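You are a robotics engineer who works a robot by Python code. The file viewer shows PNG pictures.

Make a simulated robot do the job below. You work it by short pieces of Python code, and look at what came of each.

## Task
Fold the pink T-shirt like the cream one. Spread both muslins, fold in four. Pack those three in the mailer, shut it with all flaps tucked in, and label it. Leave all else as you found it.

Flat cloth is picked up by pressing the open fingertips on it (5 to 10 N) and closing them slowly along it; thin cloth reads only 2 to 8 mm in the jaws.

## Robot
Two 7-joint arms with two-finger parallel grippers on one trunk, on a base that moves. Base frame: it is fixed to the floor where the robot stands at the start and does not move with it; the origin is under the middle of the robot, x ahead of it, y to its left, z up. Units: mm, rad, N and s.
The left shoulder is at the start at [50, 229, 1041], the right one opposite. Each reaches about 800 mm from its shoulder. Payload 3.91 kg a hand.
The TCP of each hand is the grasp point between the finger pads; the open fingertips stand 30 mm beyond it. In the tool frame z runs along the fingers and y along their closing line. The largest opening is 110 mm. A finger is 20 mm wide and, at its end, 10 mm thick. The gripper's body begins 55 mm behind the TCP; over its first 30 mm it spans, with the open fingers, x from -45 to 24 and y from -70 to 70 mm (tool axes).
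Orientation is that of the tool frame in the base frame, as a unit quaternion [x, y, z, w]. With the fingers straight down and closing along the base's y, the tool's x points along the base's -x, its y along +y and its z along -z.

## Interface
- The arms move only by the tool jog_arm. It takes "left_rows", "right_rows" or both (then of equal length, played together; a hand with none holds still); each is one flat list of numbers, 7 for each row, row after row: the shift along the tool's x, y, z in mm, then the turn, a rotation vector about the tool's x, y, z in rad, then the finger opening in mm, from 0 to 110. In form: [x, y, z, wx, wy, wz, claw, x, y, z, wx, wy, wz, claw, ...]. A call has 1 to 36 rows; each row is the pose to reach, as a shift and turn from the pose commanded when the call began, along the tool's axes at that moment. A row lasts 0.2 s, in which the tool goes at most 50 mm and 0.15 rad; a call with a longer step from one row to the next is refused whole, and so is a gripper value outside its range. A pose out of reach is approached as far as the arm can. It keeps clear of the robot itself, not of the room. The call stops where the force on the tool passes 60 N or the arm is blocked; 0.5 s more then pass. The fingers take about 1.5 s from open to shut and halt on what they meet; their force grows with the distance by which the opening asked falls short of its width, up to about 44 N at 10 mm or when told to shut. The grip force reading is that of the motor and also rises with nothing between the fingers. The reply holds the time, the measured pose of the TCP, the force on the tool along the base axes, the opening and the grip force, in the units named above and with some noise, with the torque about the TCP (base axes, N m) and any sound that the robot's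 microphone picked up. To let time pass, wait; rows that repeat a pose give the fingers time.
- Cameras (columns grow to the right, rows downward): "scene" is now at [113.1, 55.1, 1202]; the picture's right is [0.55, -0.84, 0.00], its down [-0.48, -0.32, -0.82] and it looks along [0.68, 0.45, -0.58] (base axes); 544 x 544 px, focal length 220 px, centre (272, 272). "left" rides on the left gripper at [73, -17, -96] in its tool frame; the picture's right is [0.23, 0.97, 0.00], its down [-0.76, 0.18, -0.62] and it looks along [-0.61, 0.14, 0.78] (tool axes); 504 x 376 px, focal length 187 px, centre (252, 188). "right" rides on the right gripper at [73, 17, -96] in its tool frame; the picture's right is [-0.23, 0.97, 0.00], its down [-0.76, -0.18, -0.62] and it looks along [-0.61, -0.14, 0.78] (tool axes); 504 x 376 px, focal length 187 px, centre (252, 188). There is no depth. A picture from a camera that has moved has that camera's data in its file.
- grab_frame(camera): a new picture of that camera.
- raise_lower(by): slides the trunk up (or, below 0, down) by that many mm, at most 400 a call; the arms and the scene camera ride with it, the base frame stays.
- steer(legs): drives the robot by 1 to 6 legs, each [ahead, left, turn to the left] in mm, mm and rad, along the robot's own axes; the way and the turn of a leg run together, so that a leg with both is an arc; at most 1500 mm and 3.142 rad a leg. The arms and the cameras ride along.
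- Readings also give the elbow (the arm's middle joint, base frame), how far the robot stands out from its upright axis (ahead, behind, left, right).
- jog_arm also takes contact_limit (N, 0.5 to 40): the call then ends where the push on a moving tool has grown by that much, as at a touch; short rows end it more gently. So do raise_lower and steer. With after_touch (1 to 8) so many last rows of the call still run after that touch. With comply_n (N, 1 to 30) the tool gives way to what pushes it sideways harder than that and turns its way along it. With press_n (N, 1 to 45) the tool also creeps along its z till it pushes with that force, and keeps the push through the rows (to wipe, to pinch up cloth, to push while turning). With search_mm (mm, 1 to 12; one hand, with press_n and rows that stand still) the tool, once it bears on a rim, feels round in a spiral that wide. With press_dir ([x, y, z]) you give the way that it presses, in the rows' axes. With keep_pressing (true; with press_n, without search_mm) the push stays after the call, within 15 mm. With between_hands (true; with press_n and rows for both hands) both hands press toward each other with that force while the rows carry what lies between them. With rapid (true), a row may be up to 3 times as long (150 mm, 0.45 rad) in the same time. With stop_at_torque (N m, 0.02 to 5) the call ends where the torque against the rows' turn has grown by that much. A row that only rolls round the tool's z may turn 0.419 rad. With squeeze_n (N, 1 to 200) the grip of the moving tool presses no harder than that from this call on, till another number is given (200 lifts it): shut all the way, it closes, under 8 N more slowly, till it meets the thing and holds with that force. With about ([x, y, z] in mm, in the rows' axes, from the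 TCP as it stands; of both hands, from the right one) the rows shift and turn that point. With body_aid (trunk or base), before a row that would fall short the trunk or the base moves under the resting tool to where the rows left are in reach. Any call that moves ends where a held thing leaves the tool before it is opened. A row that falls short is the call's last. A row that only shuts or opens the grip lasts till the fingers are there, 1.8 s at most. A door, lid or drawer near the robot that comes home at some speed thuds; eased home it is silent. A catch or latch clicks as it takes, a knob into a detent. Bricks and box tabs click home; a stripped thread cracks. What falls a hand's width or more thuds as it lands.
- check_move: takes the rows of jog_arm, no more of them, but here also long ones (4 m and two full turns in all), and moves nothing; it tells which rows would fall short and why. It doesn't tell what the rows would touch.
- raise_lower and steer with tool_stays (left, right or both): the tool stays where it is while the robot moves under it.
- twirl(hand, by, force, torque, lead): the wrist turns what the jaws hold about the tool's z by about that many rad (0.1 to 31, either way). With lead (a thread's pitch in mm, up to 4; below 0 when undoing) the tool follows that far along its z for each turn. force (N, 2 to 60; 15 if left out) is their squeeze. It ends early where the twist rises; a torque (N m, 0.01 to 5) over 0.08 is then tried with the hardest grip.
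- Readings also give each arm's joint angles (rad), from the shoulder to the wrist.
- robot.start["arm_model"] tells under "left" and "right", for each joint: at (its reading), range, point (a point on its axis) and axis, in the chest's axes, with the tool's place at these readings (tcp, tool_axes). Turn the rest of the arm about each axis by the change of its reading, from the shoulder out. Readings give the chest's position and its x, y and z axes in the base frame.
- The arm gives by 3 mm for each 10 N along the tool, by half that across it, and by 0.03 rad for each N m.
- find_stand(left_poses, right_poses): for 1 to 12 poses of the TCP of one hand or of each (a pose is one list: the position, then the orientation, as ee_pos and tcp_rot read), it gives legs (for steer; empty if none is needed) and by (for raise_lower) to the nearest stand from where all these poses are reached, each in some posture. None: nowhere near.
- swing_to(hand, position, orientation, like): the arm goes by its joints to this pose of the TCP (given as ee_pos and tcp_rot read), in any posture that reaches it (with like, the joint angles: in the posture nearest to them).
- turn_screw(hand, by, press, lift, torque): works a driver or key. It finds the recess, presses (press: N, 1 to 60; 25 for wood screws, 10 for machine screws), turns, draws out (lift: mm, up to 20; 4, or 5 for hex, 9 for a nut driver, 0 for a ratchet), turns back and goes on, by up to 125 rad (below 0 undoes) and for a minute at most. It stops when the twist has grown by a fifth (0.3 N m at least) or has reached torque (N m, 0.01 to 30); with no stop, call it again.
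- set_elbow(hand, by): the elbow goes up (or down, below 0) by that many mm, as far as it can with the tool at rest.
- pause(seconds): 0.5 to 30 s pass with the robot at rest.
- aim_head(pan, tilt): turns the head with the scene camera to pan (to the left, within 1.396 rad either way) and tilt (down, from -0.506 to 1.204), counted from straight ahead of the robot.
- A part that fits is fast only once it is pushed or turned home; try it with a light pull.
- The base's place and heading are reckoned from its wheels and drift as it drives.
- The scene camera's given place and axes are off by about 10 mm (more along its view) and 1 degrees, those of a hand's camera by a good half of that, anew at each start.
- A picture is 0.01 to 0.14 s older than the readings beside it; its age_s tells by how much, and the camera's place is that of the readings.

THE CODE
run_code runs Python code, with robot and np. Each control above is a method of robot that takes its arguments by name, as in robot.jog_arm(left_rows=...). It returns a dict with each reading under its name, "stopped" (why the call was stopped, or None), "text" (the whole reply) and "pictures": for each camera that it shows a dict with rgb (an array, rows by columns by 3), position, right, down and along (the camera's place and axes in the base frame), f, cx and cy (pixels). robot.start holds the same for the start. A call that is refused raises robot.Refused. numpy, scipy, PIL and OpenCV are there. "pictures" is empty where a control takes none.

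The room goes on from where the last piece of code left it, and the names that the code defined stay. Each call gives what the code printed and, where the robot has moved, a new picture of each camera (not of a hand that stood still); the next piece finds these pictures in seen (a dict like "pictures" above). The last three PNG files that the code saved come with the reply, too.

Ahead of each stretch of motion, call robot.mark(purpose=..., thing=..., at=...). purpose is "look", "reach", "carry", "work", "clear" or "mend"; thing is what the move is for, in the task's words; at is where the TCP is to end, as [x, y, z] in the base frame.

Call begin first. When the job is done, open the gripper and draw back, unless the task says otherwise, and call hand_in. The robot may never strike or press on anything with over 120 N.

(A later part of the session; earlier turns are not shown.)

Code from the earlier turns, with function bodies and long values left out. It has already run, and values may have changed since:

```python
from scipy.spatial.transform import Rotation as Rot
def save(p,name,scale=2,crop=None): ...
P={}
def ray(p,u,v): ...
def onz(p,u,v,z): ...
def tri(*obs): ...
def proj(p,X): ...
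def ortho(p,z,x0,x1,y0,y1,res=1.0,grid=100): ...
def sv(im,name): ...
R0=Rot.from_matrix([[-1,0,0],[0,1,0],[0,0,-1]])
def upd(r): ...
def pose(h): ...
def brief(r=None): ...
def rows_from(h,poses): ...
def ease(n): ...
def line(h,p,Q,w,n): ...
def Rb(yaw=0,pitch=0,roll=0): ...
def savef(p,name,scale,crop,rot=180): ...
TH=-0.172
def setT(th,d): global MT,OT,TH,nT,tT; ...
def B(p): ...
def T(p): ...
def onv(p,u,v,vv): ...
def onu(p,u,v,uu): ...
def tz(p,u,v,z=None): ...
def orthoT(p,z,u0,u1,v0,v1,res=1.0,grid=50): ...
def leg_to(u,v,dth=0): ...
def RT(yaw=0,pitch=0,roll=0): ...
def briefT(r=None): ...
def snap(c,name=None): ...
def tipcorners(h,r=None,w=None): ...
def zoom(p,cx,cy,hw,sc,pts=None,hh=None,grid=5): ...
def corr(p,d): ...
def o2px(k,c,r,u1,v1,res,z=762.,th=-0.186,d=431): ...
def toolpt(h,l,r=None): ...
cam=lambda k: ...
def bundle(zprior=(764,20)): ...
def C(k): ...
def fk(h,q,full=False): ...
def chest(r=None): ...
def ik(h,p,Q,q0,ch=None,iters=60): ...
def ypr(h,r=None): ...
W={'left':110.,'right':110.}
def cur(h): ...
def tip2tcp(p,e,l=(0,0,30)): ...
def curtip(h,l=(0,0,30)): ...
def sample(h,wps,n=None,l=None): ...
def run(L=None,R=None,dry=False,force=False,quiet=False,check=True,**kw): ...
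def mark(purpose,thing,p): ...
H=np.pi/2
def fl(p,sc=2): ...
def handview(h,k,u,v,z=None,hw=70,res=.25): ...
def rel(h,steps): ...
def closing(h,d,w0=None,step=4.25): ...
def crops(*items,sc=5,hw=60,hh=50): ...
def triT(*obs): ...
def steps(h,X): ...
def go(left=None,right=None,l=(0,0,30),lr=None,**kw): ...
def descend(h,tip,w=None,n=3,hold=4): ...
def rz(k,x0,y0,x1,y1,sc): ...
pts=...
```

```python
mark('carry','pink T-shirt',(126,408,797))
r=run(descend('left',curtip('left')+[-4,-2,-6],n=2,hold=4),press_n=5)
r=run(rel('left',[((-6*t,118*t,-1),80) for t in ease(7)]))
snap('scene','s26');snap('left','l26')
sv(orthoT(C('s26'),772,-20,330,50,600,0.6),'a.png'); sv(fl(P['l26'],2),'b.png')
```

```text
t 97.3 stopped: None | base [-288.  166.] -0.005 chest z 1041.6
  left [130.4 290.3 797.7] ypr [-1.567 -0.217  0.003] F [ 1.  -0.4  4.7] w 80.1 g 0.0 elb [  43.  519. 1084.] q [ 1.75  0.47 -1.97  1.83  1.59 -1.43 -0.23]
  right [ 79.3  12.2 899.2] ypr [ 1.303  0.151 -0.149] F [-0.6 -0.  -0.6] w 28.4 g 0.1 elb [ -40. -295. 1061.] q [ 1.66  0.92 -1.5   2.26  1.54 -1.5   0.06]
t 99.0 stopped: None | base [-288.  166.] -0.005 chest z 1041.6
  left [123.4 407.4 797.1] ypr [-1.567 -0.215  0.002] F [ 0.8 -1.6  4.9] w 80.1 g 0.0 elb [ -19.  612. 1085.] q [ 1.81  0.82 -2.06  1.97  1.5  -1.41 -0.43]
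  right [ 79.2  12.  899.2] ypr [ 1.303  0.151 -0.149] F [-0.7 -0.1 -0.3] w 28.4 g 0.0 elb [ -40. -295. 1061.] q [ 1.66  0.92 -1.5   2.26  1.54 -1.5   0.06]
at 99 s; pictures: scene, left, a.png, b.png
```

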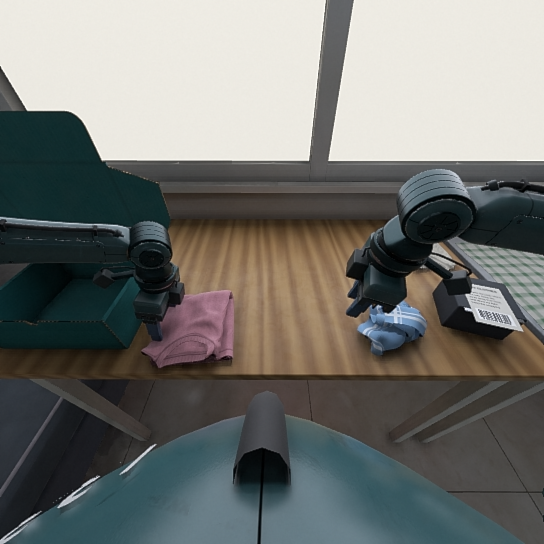

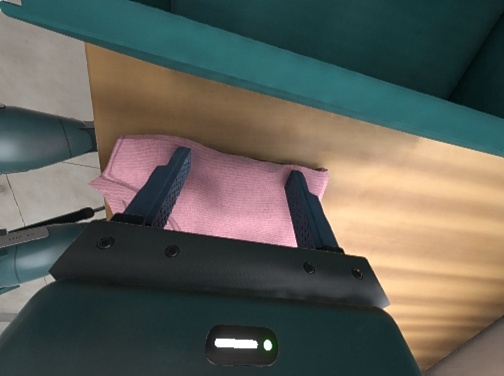

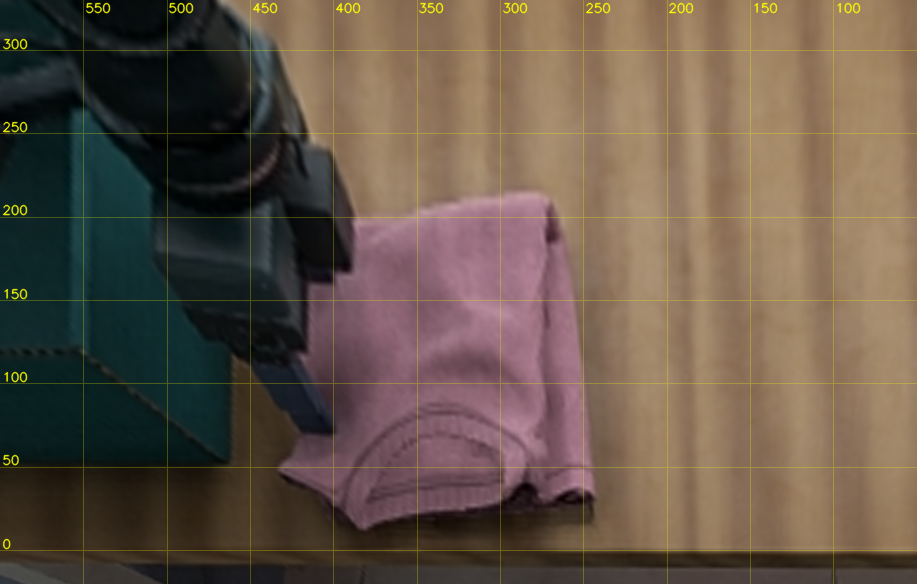

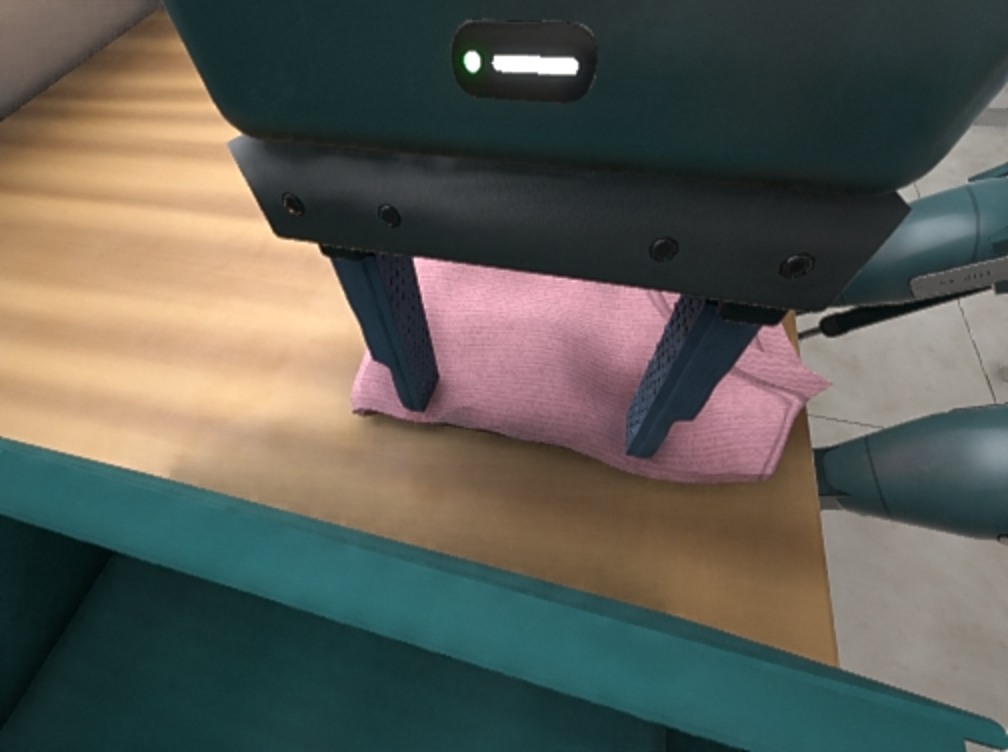

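```python
mark('clear','pink T-shirt',(115,330,900))
go([(2,(123,412,795),(-H,-.22,0),70),(8,(110,300,880),(-1.75,-.05,.1),30)],[(8,(90,-60,915),(1.2,.45,-.1),40)],quiet=True)
mark('reach','blue muslin',(85,-45,850))
upd(robot.steer(legs=[leg_to(-288,35)])); briefT()
# approach along the corner's bisector
az=-1.05; el=0.72
eL=(az-H,0,H-el)
d=RT(*eL).apply([0,0,1])@MT; print(d)
g=np.array([89.3,-66.5,811.5])+15*np.array([np.cos(az),np.sin(az),0])
Lw=[(5,(90,50,870),(-2.15,0,.45),26),(11,g-38*d,eL,24)]
go(Lw,None,dry=True)
```

```text
t 103.3 stopped: None | base [-294.   37.] 0.002 chest z 1040.8
  left [107.1 169.1 908. ] ypr [-1.745 -0.05   0.1  ] F [ 0.1 -0.3  0.3] w 29.8 g 0.0 elb [  -5.  448. 1131.] q [ 1.96  0.69 -1.81  2.06  1.72 -1.45 -0.41]
  right [  84.9 -201.4  942.3] ypr [ 1.203  0.446 -0.102] F [-0.4  0.  -0.6] w 39.4 g 0.1 elb [-158. -491. 1049.] q [ 1.62  1.36 -1.35  2.25  1.78 -1.31 -0.26]
[ 0.37407676 -0.65213375 -0.65938467]
left max step 30.0 0.142
every row is in reach
at 103 s; pictures: scene, right, left
```

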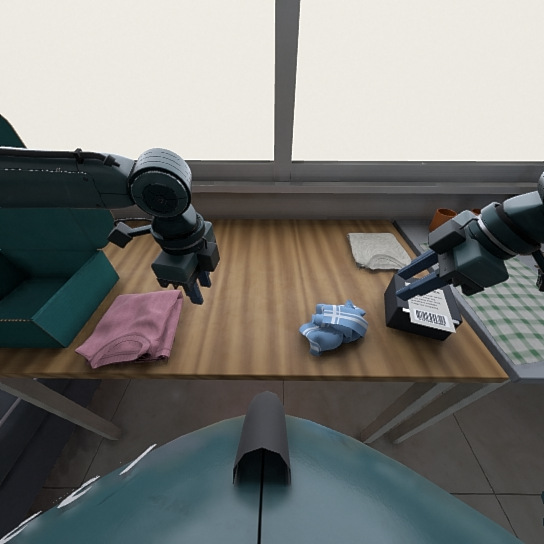

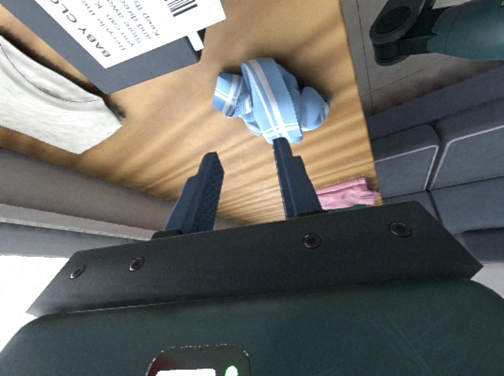

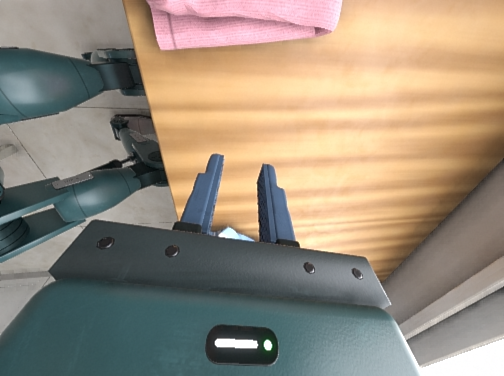

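```python
snap('scene','s27');snap('right','r27')
go(Lw,None)
snap('left','l28');snap('scene','s28')
cn=B([89.3,-66.5,811.4])
sv(np.hstack([zoom(P['l28'],*proj(C('l28'),cn),55,6,[proj(C('l28'),cn)],grid=10),zoom(P['s27'],*proj(C('s27'),cn),22,15,[proj(C('s27'),cn)])]),'a.png')
sv(zoom(P['r27'],*proj(C('r27'),cn),30,12,[proj(C('r27'),cn)]),'b.png')
```

```text
t 105.8 stopped: None | base [-294.   36.] 0.002 chest z 1040.9
  left [ 71.2 -35.3 855.6] ypr [-2.619 -0.002  0.851] F [-1.6  0.2  1.2] w 23.8 g 0.1 elb [  50.  376. 1054.] q [ 1.64  0.43 -1.86  2.23  0.66 -0.82 -0.4 ]
  right [  85.  -201.5  942.5] ypr [ 1.203  0.446 -0.102] F [-0.6  0.2 -0.7] w 39.4 g 0.2 elb [-157. -491. 1050.] q [ 1.62  1.36 -1.35  2.25  1.78 -1.31 -0.26]
at 106 s; pictures: scene, left, a.png, b.png
```

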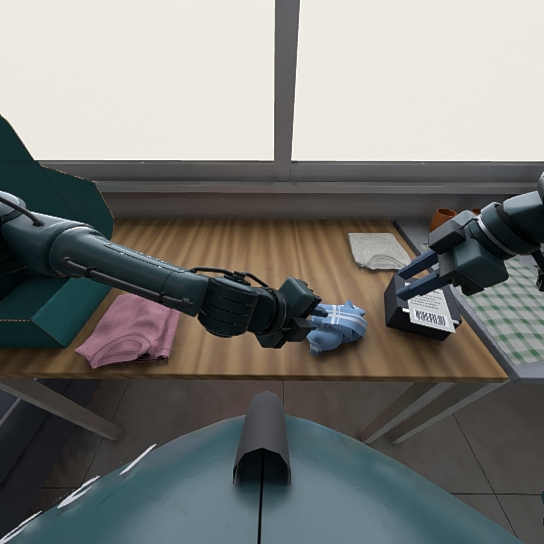

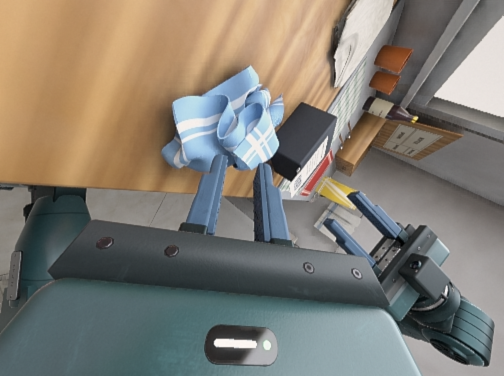

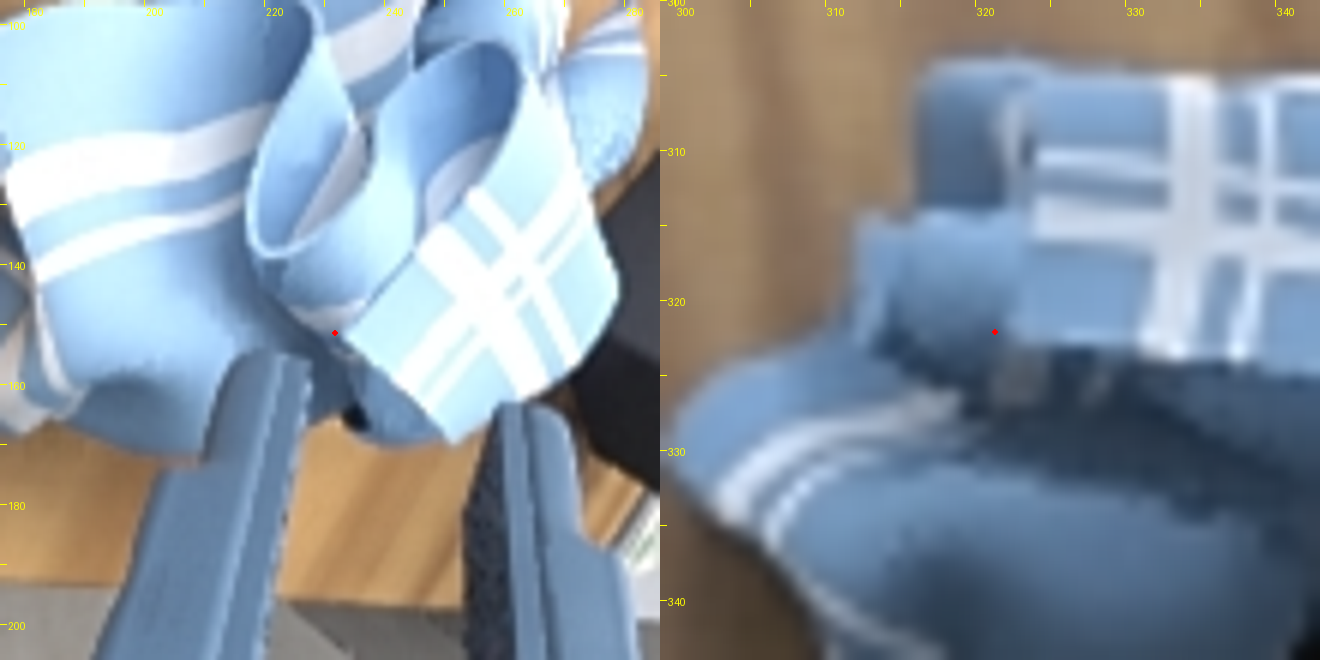

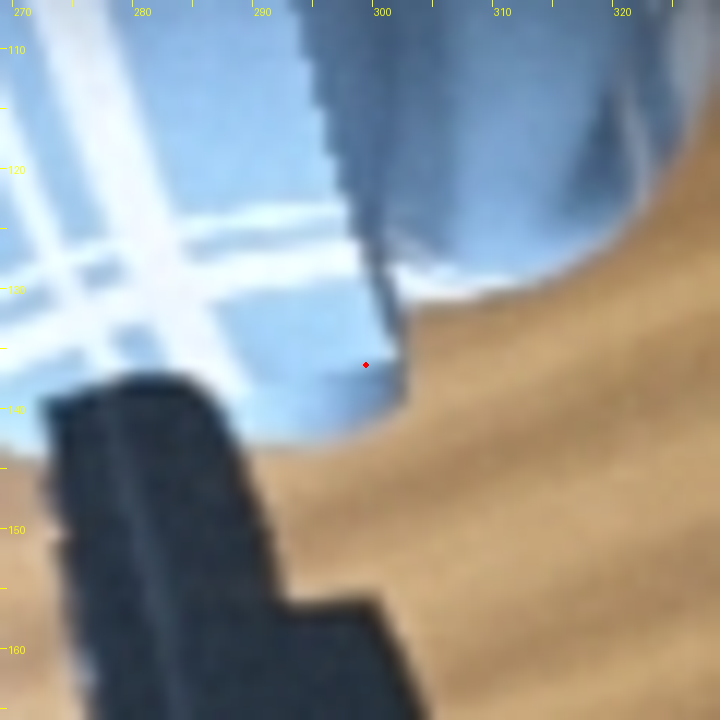

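```python
cn,e=triT(('l28',231,152.3),('s27',322.8,322.8),('r27',302,136)); print(cn,e)
az=-1.0; el=0.42; eL=(az-H,0,H-el); d=RT(*eL).apply([0,0,1])@MT
g=cn+17*np.array([np.cos(az),np.sin(az),0])+[0,0,1]
mark('reach','blue muslin',g-30*d)
go([(4,g-27*d,eL,22),(8,g,eL,22)])
snap('left','l29');snap('right','r29')
sv(np.hstack([crops('l29',sc=6),rz('r29',230,70,350,170,6)]),'a.png')
```

```text
[ 86.9 -67.5 811.8] [1.8, 1.6, 1.7]
t 107.8 stopped: None | base [-294.   36.] 0.002 chest z 1040.9
  left [ 81.1 -58.7 825.6] ypr [-2.571  0.002  1.146] F [-1.9  0.2  1.2] w 23.8 g 0.0 elb [ 34. 380. 949.] q [ 1.26  0.44 -1.79  2.17  0.04 -0.81 -0.24]
  right [  84.9 -201.5  942.4] ypr [ 1.203  0.446 -0.102] F [-0.7  0.1 -0.2] w 39.4 g 0.1 elb [-157. -491. 1050.] q [ 1.62  1.36 -1.35  2.25  1.78 -1.31 -0.26]
at 108 s; pictures: scene, left, a.png
```

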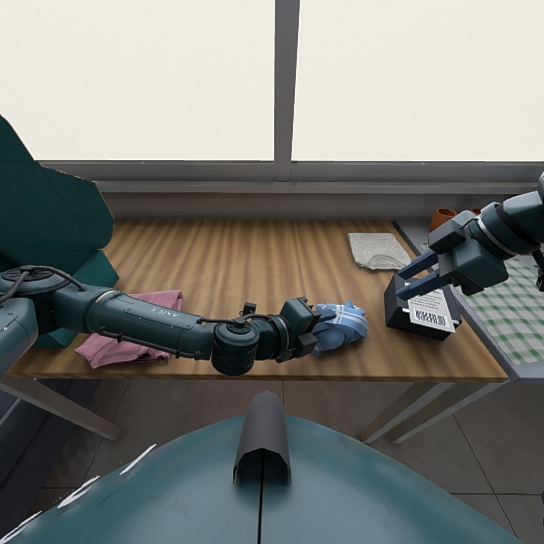

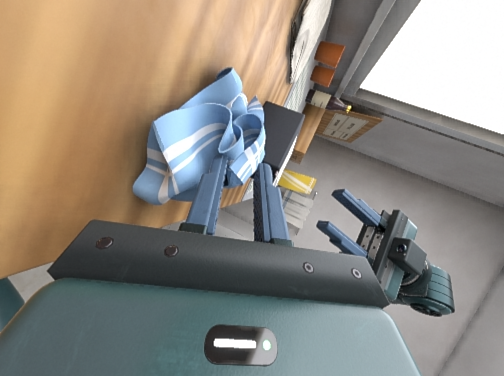

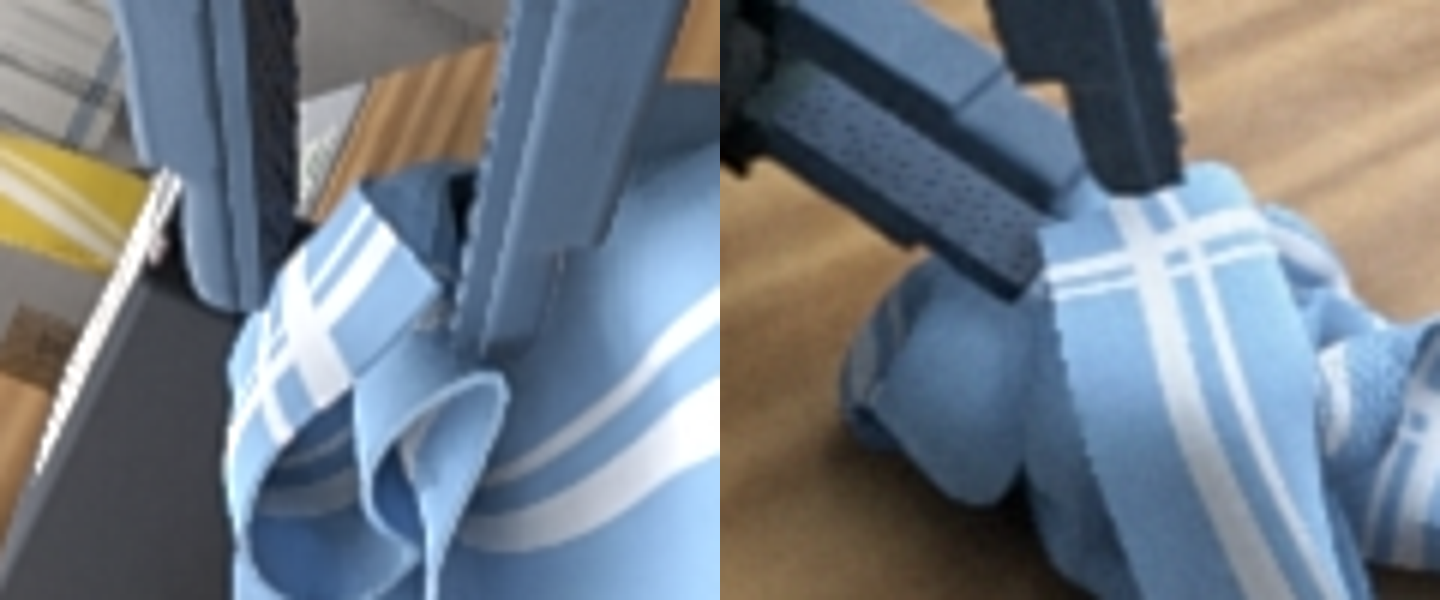

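```python
def intool(h,X):
    p,Q=pose(h); return Q.inv().apply(B(X)-p).round(1)
cn,e=triT(('l29',229.2,167.5),('r29',297,132)); print(cn,e,intool('left',cn))
cr,e=triT(('l29',303-305/6,215-330/6),('r29',350-(1148-720)/6,170-247/6)); print(cr,e,intool('left',cr))
```

```text
[ 92.  -72.2 806.8] [1.6, 1.6] [  1.9 -10.   23.5]
[ 106.5 -100.5  813.9] [0.8, 0.8] [-1.2  9.5 49.4]
at 108 s; pictures: none, as the robot has not moved
```

```python
def relt(h,steps):
    p,Q=pose(h); return [(p+Q.apply(np.asarray(d,float)),Q,w) for d,w in steps]
mark('reach','blue muslin',cur('left')+[7,-10,3])
run(relt('left',[((0,3,4),22),((0,6,9),18),((0,7,9),0)]))
snap('left','l30')
mark('work','blue muslin',(85,-50,900))
t=curtip('left'); go([(6,t+[-3,15,75],(az-H,0,H-.5),0)])
snap('left','l31');snap('right','r31')
sv(np.hstack([crops('l30',sc=6),crops('l31',sc=6)]),'a.png'); sv(fl(P['r31'],2.5),'b.png')
```

```text
t 108.7 stopped: None | base [-294.   36.] 0.002 chest z 1040.9
  left [ 87.5 -67.6 828.2] ypr [-2.571  0.002  1.147] F [-1.9  0.5  1.2] w 2.0 g 43.7 elb [ 37. 372. 952.] q [ 1.27  0.41 -1.78  2.14  0.06 -0.8  -0.25]
  right [  85.  -201.5  942.4] ypr [ 1.203  0.446 -0.102] F [-0.5  0.1 -0.5] w 39.4 g 0.0 elb [-157. -491. 1050.] q [ 1.62  1.36 -1.35  2.25  1.78 -1.31 -0.26]
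t 110.5 stopped: None | base [-294.   36.] 0.002 chest z 1040.5
  left [ 85.  -53.9 904.8] ypr [-2.57  -0.003  1.069] F [-1.6 -0.   1.2] w 2.0 g 43.6 elb [  48.  379. 1034.] q [ 1.56  0.44 -1.73  2.25  0.45 -0.86 -0.29]
  right [  85.  -201.5  942.4] ypr [ 1.203  0.446 -0.102] F [-0.5  0.  -0.5] w 39.4 g 0.2 elb [-158. -491. 1049.] q [ 1.62  1.36 -1.35  2.25  1.78 -1.32 -0.26]
at 111 s; pictures: scene, left, a.png, b.png
```

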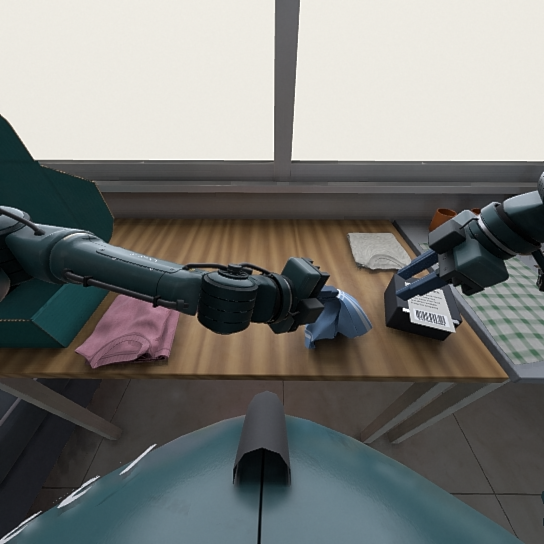

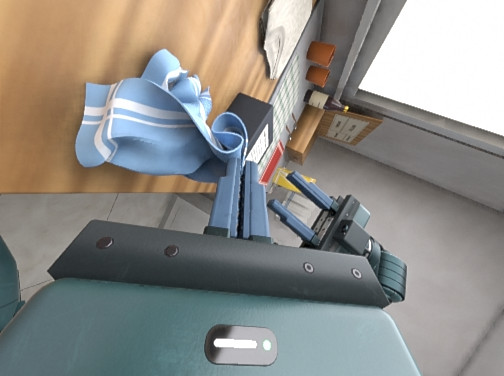

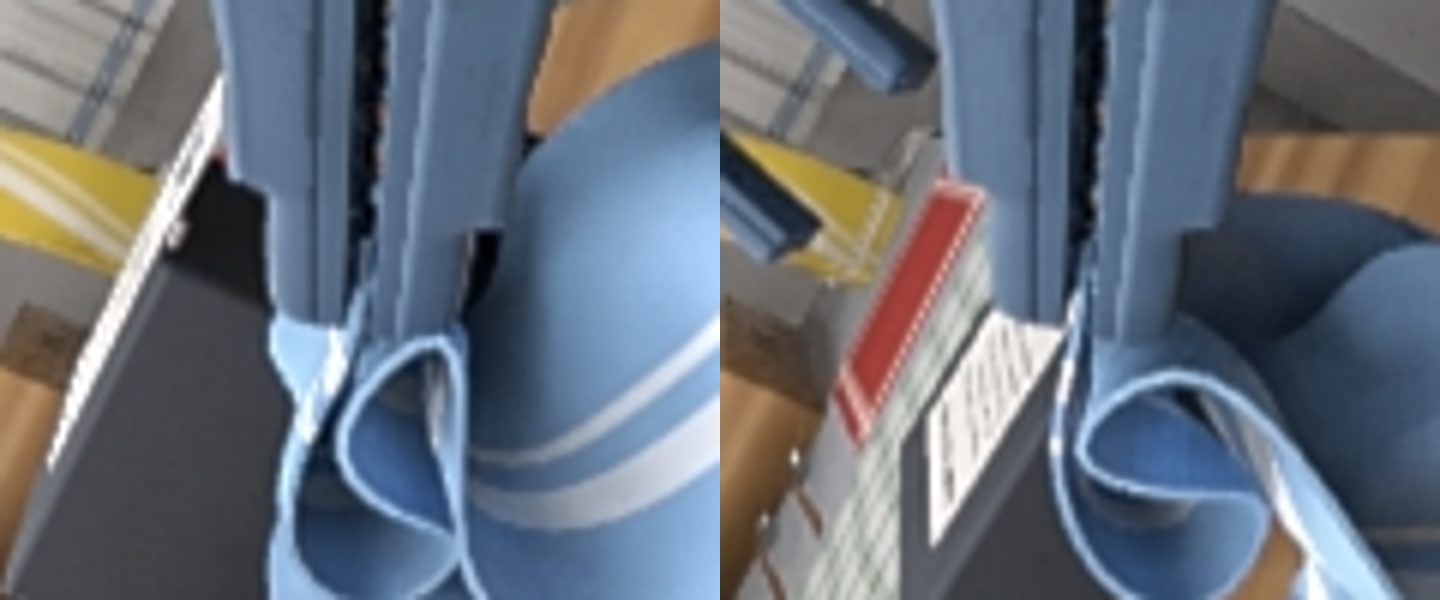

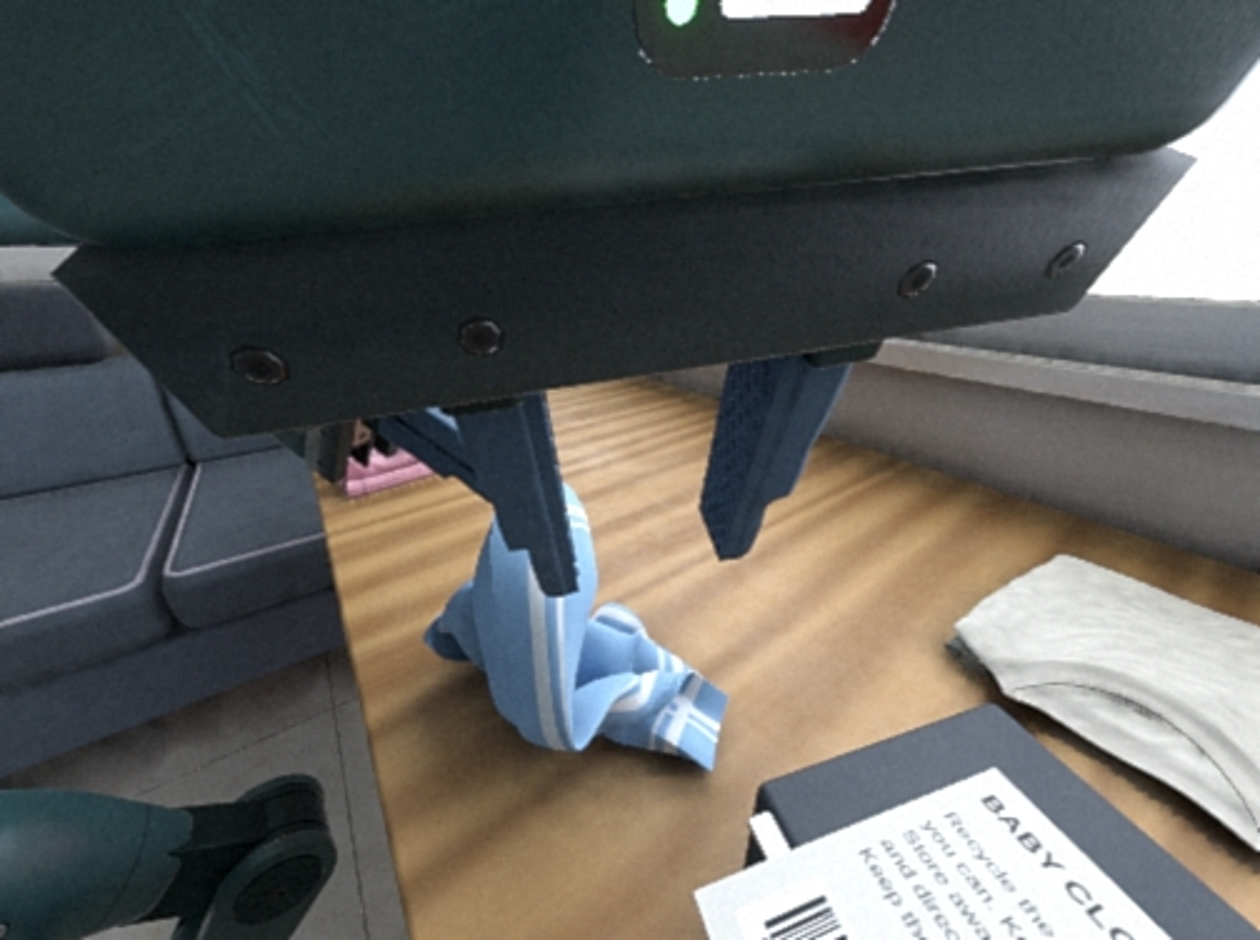

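```python
mark('work','blue muslin',(110,70,1150))
Lw=[(6,(100,-25,1010),(-2.3,.25,.7),0),(14,(125,50,1130),(-1.7,.8,.1),0)]
Rw=[(14,(110,-150,930),(1.5,.95,0),40)]
go(Lw,Rw)
snap('left','l32');snap('right','r32');snap('scene','s32')
sv(np.hstack([fl(P['l32'],1.6),fl(P['r32'],1.6)]),'b.png'); save(P['s32'],'a.png',3,(120,60,460,420))
```

```text
t 113.7 stopped: None | base [-294.   36.] 0.002 chest z 1041.0
  left [ 124.8   73.5 1150.8] ypr [-1.703  0.802  0.103] F [-1.4  0.4  0. ] w 1.8 g 43.4 elb [  -4.  443. 1138.] q [ 1.94  0.67 -1.27  1.67  2.26 -1.3  -0.49]
  right [ 108.8 -174.1  947.3] ypr [ 1.503  0.954 -0.003] F [-0.7 -0.3 -0.2] w 39.4 g 0.1 elb [-154. -491. 1031.] q [ 1.4   1.35 -1.32  1.99  2.35 -1.07 -1.04]
at 114 s; pictures: scene, right, left, b.png, a.png
```

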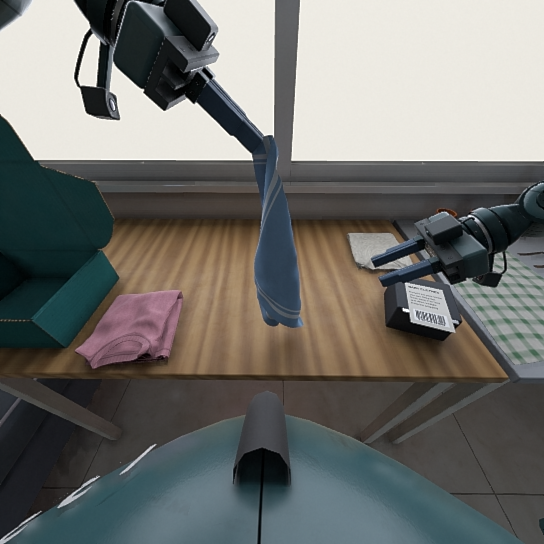

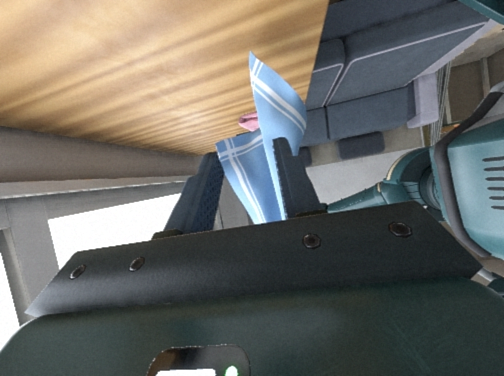

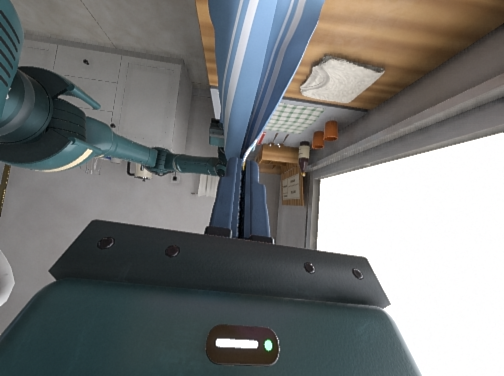

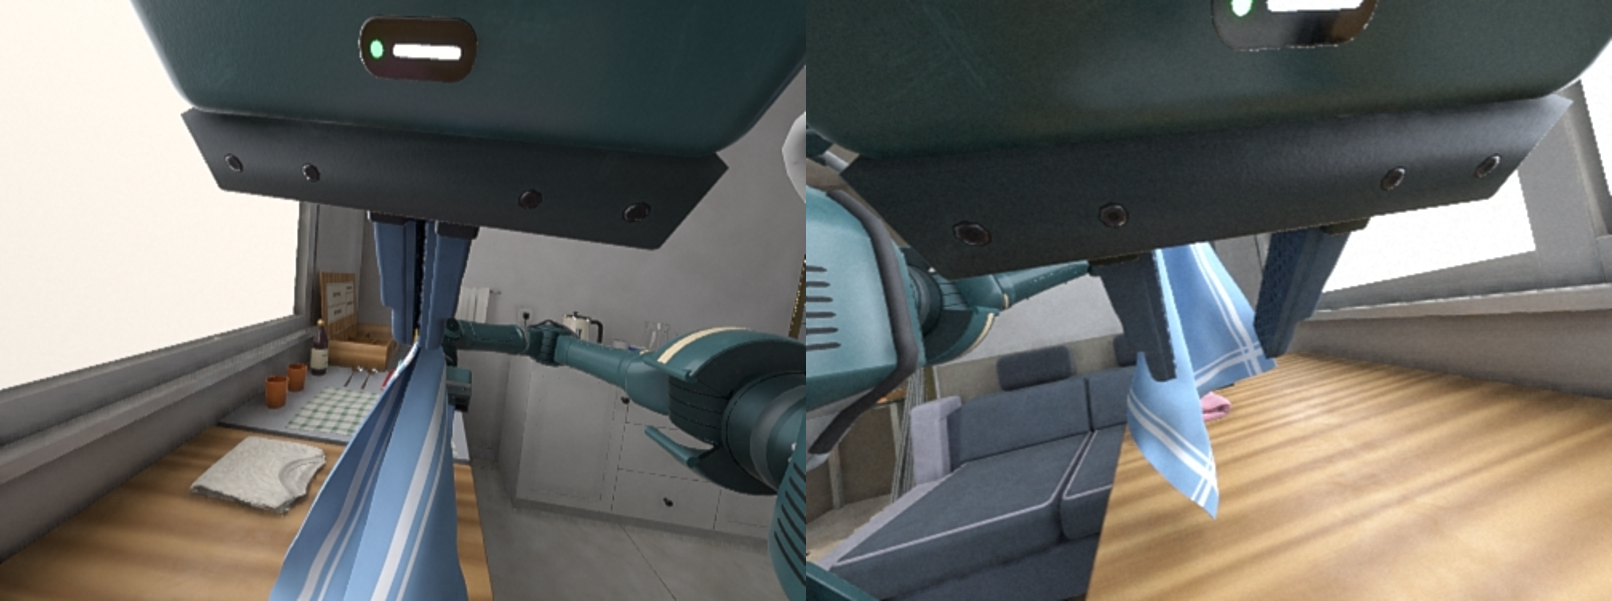

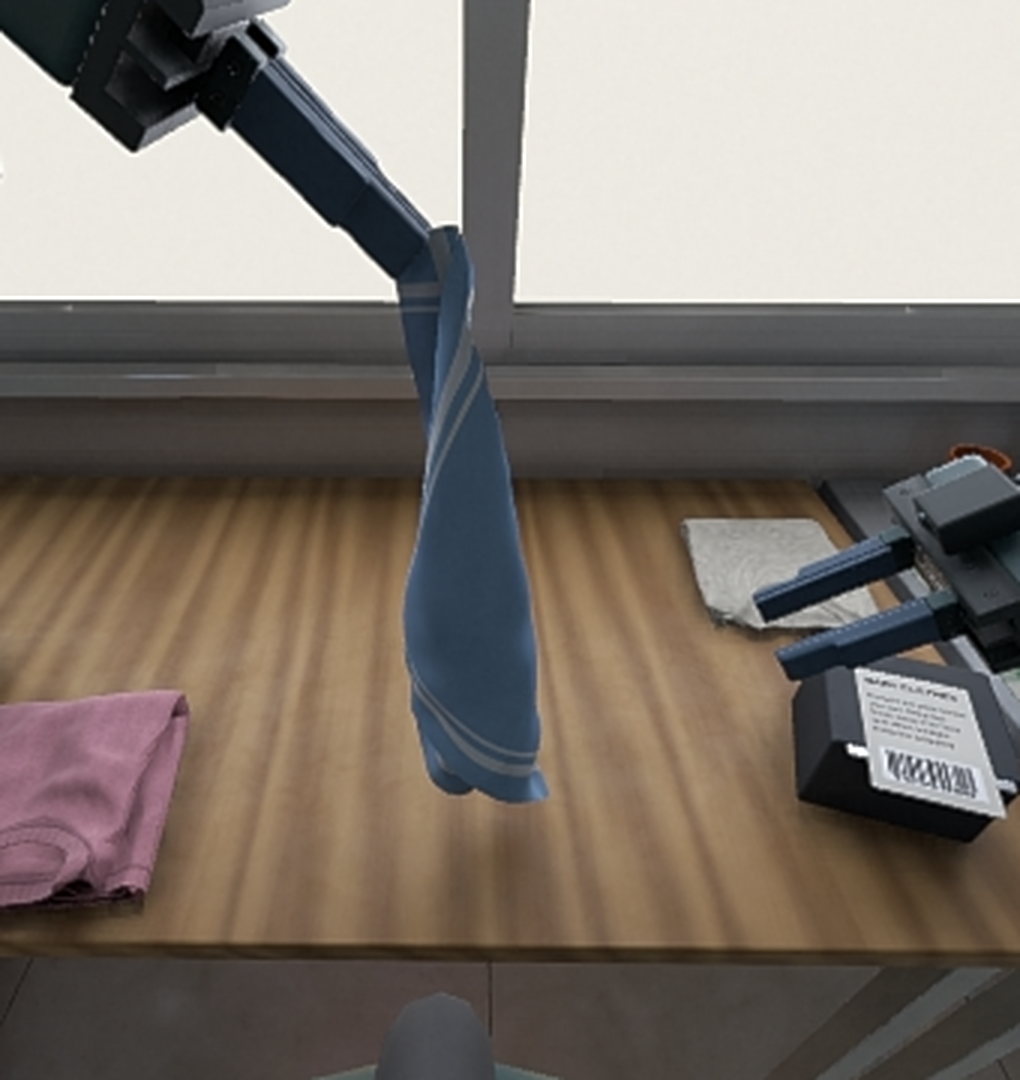

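```python
def Rtool(h,ang): return pose(h)[1]*Rot.from_rotvec([0,0,ang])
def toypr(Q): return (Rot.from_euler('z',-TH)*Q*R0.inv()).as_euler('ZYX')*[1,-1,1]
def rollto(h,ang,n,shift=(0,0,0),w=None):
    p,Q=pose(h); return [(p+MT@np.array(shift,float)*t,Q*Rot.from_rotvec([0,0,ang*t]),W[h] if w is None else w) for t in ease(n)]
mark('work','blue muslin',cur('left'))
run(rollto('left',1.45,13))
snap('left','l33');snap('right','r33');snap('scene','s33')
sv(np.hstack([fl(P['l33'],1.6),fl(P['r33'],1.6)]),'b.png'); save(P['s33'],'a.png',4,(170,100,400,350))
```

```text
t 117.4 stopped: None | base [-294.   36.] 0.002 chest z 1040.7
  left [ 125.    72.7 1150.1] ypr [-3.117  0.016  0.812] F [-1.7  0.4  0.2] w 1.8 g 43.7 elb [  15.  430. 1106.] q [ 1.78  0.61 -1.06  1.67  2.12 -1.4  -1.86]
  right [ 108.7 -174.2  947.3] ypr [ 1.502  0.952 -0.004] F [-0.6 -0.4  0. ] w 39.4 g 0.0 elb [-154. -490. 1030.] q [ 1.4   1.35 -1.32  1.99  2.35 -1.07 -1.03]
at 118 s; pictures: scene, left, b.png, a.png
```

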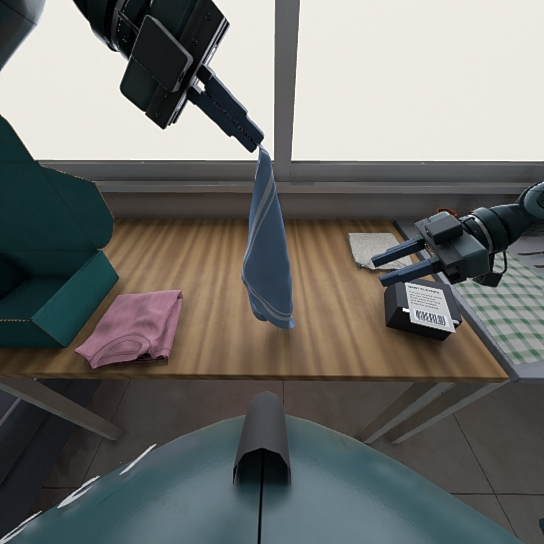

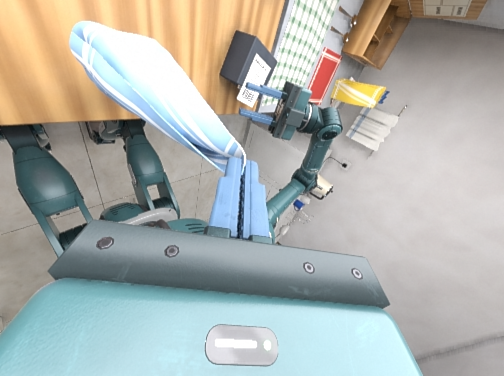

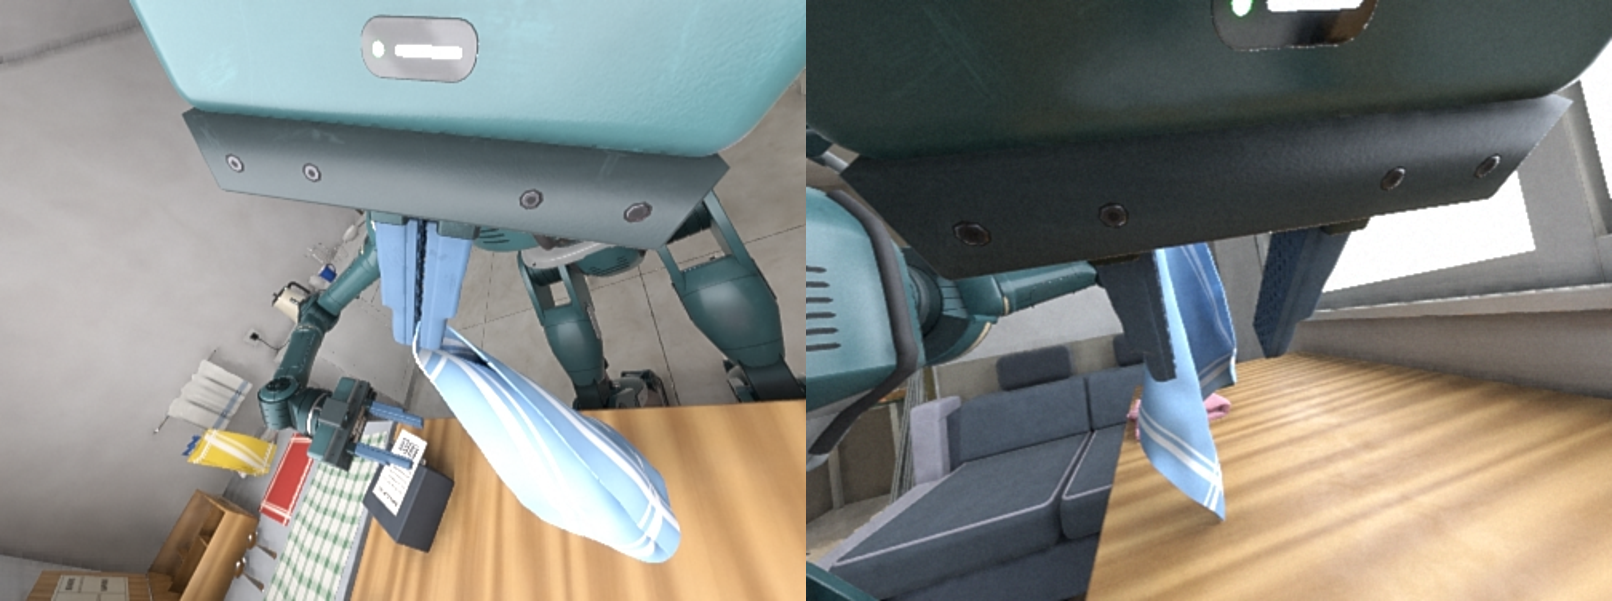

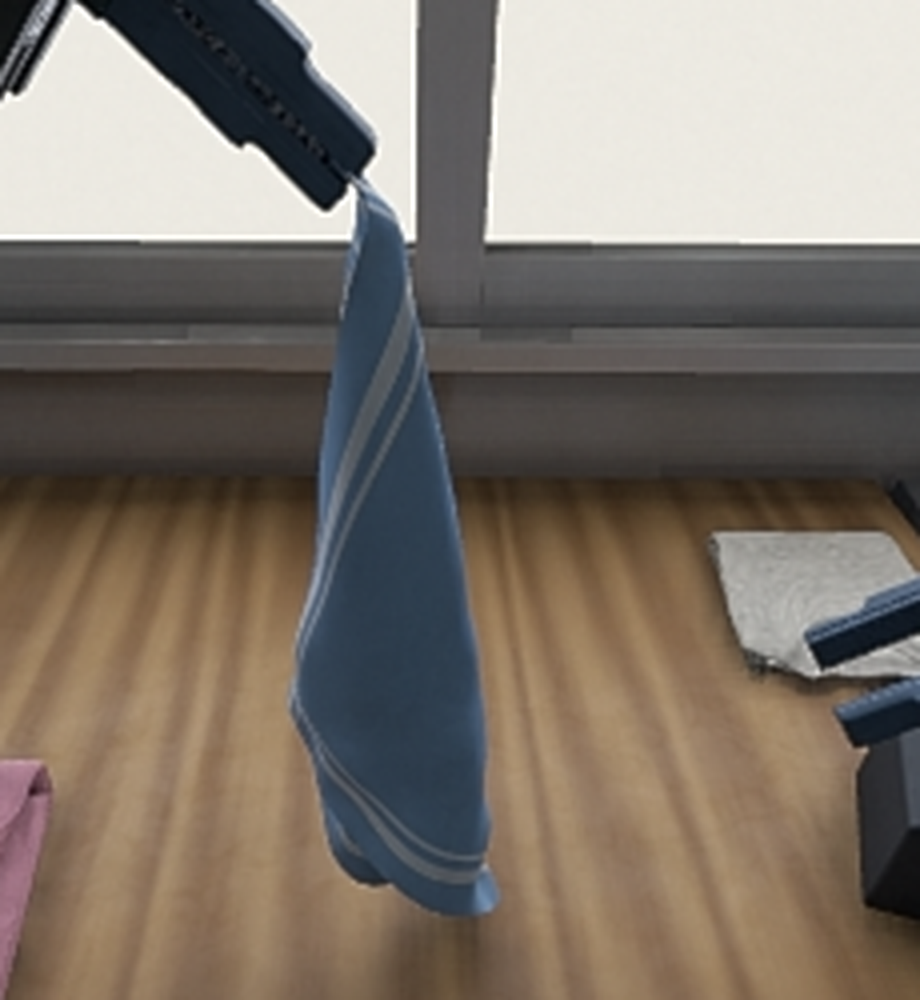

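```python
mark('work','blue muslin',(130,60,1150))
go([(14,(155,55,1130),(-1.45,0,.8),0)])
snap('left','l34');snap('right','r34');snap('scene','s34')
sv(np.hstack([fl(P['l34'],1.6),fl(P['r34'],1.6)]),'b.png'); save(P['s34'],'a.png',4,(170,100,400,350))
```

```text
t 121.6 stopped: None | base [-294.   36.] 0.002 chest z 1041.2
  left [ 133.9   52.9 1151.6] ypr [-1.451 -0.003  0.799] F [-0.  -0.3  1.7] w 1.8 g 43.6 elb [ -16.  333. 1244.] q [ 2.3   0.28 -1.5   1.8   1.52 -1.72  0.02]
  right [ 108.7 -174.1  947.4] ypr [ 1.502  0.952 -0.004] F [-0.3 -0.2  0. ] w 39.4 g 0.0 elb [-155. -490. 1031.] q [ 1.4   1.35 -1.32  1.99  2.35 -1.07 -1.04]
at 122 s; pictures: scene, left, b.png, a.png
```

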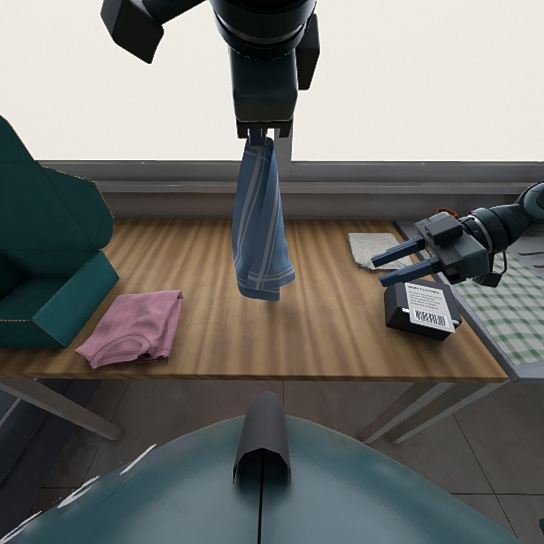

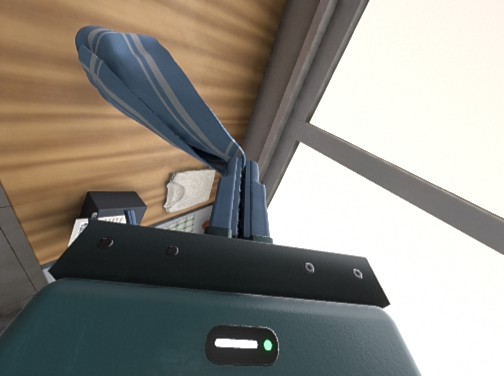

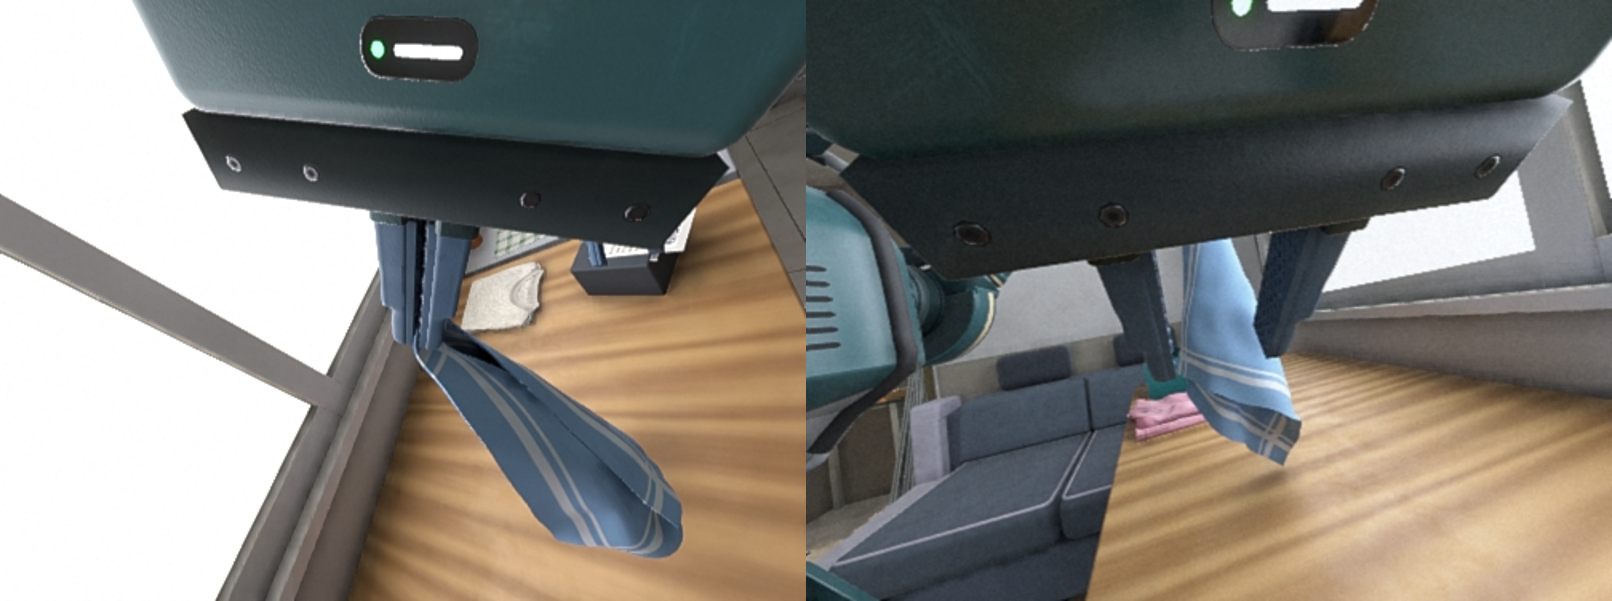

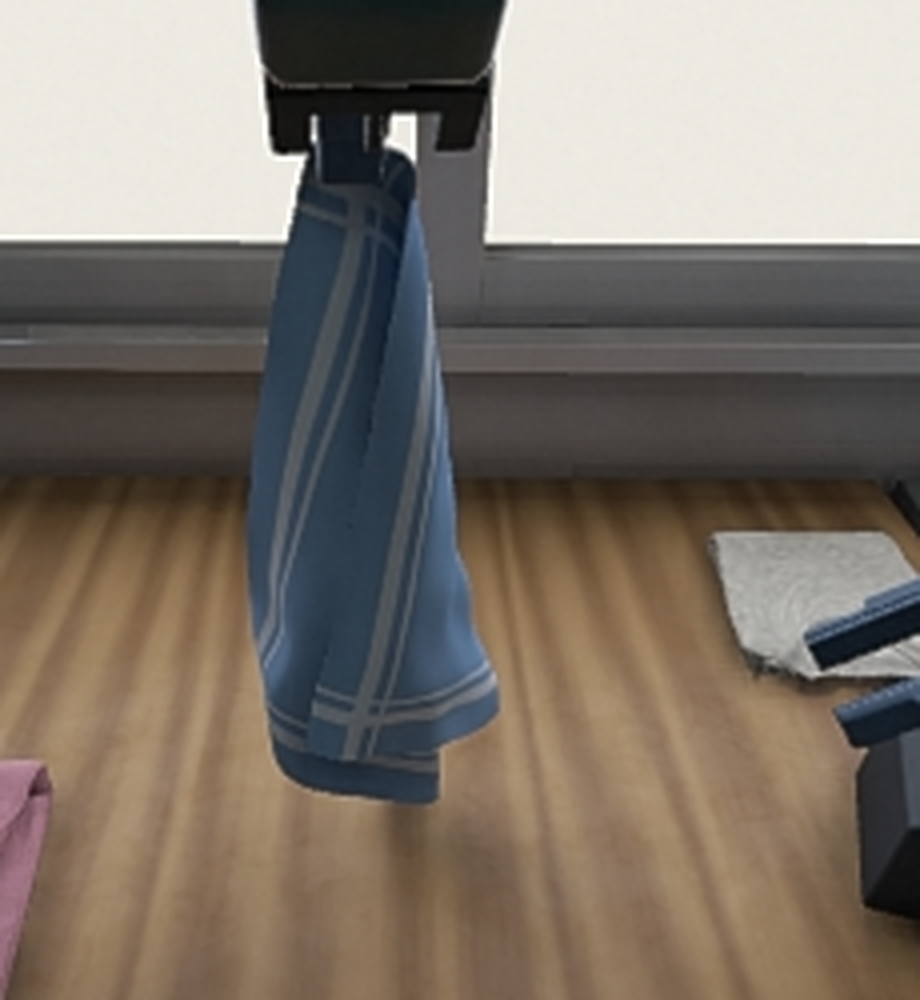

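```python
sv(np.hstack([zoom(P['s34'],264,275,36,9),zoom(P['l34'],105,60,36,9)]),'a.png')
sv(zoom(P['r34'],240,130,55,9),'b.png')
```

```text
at 122 s; pictures: a.png, b.png
```

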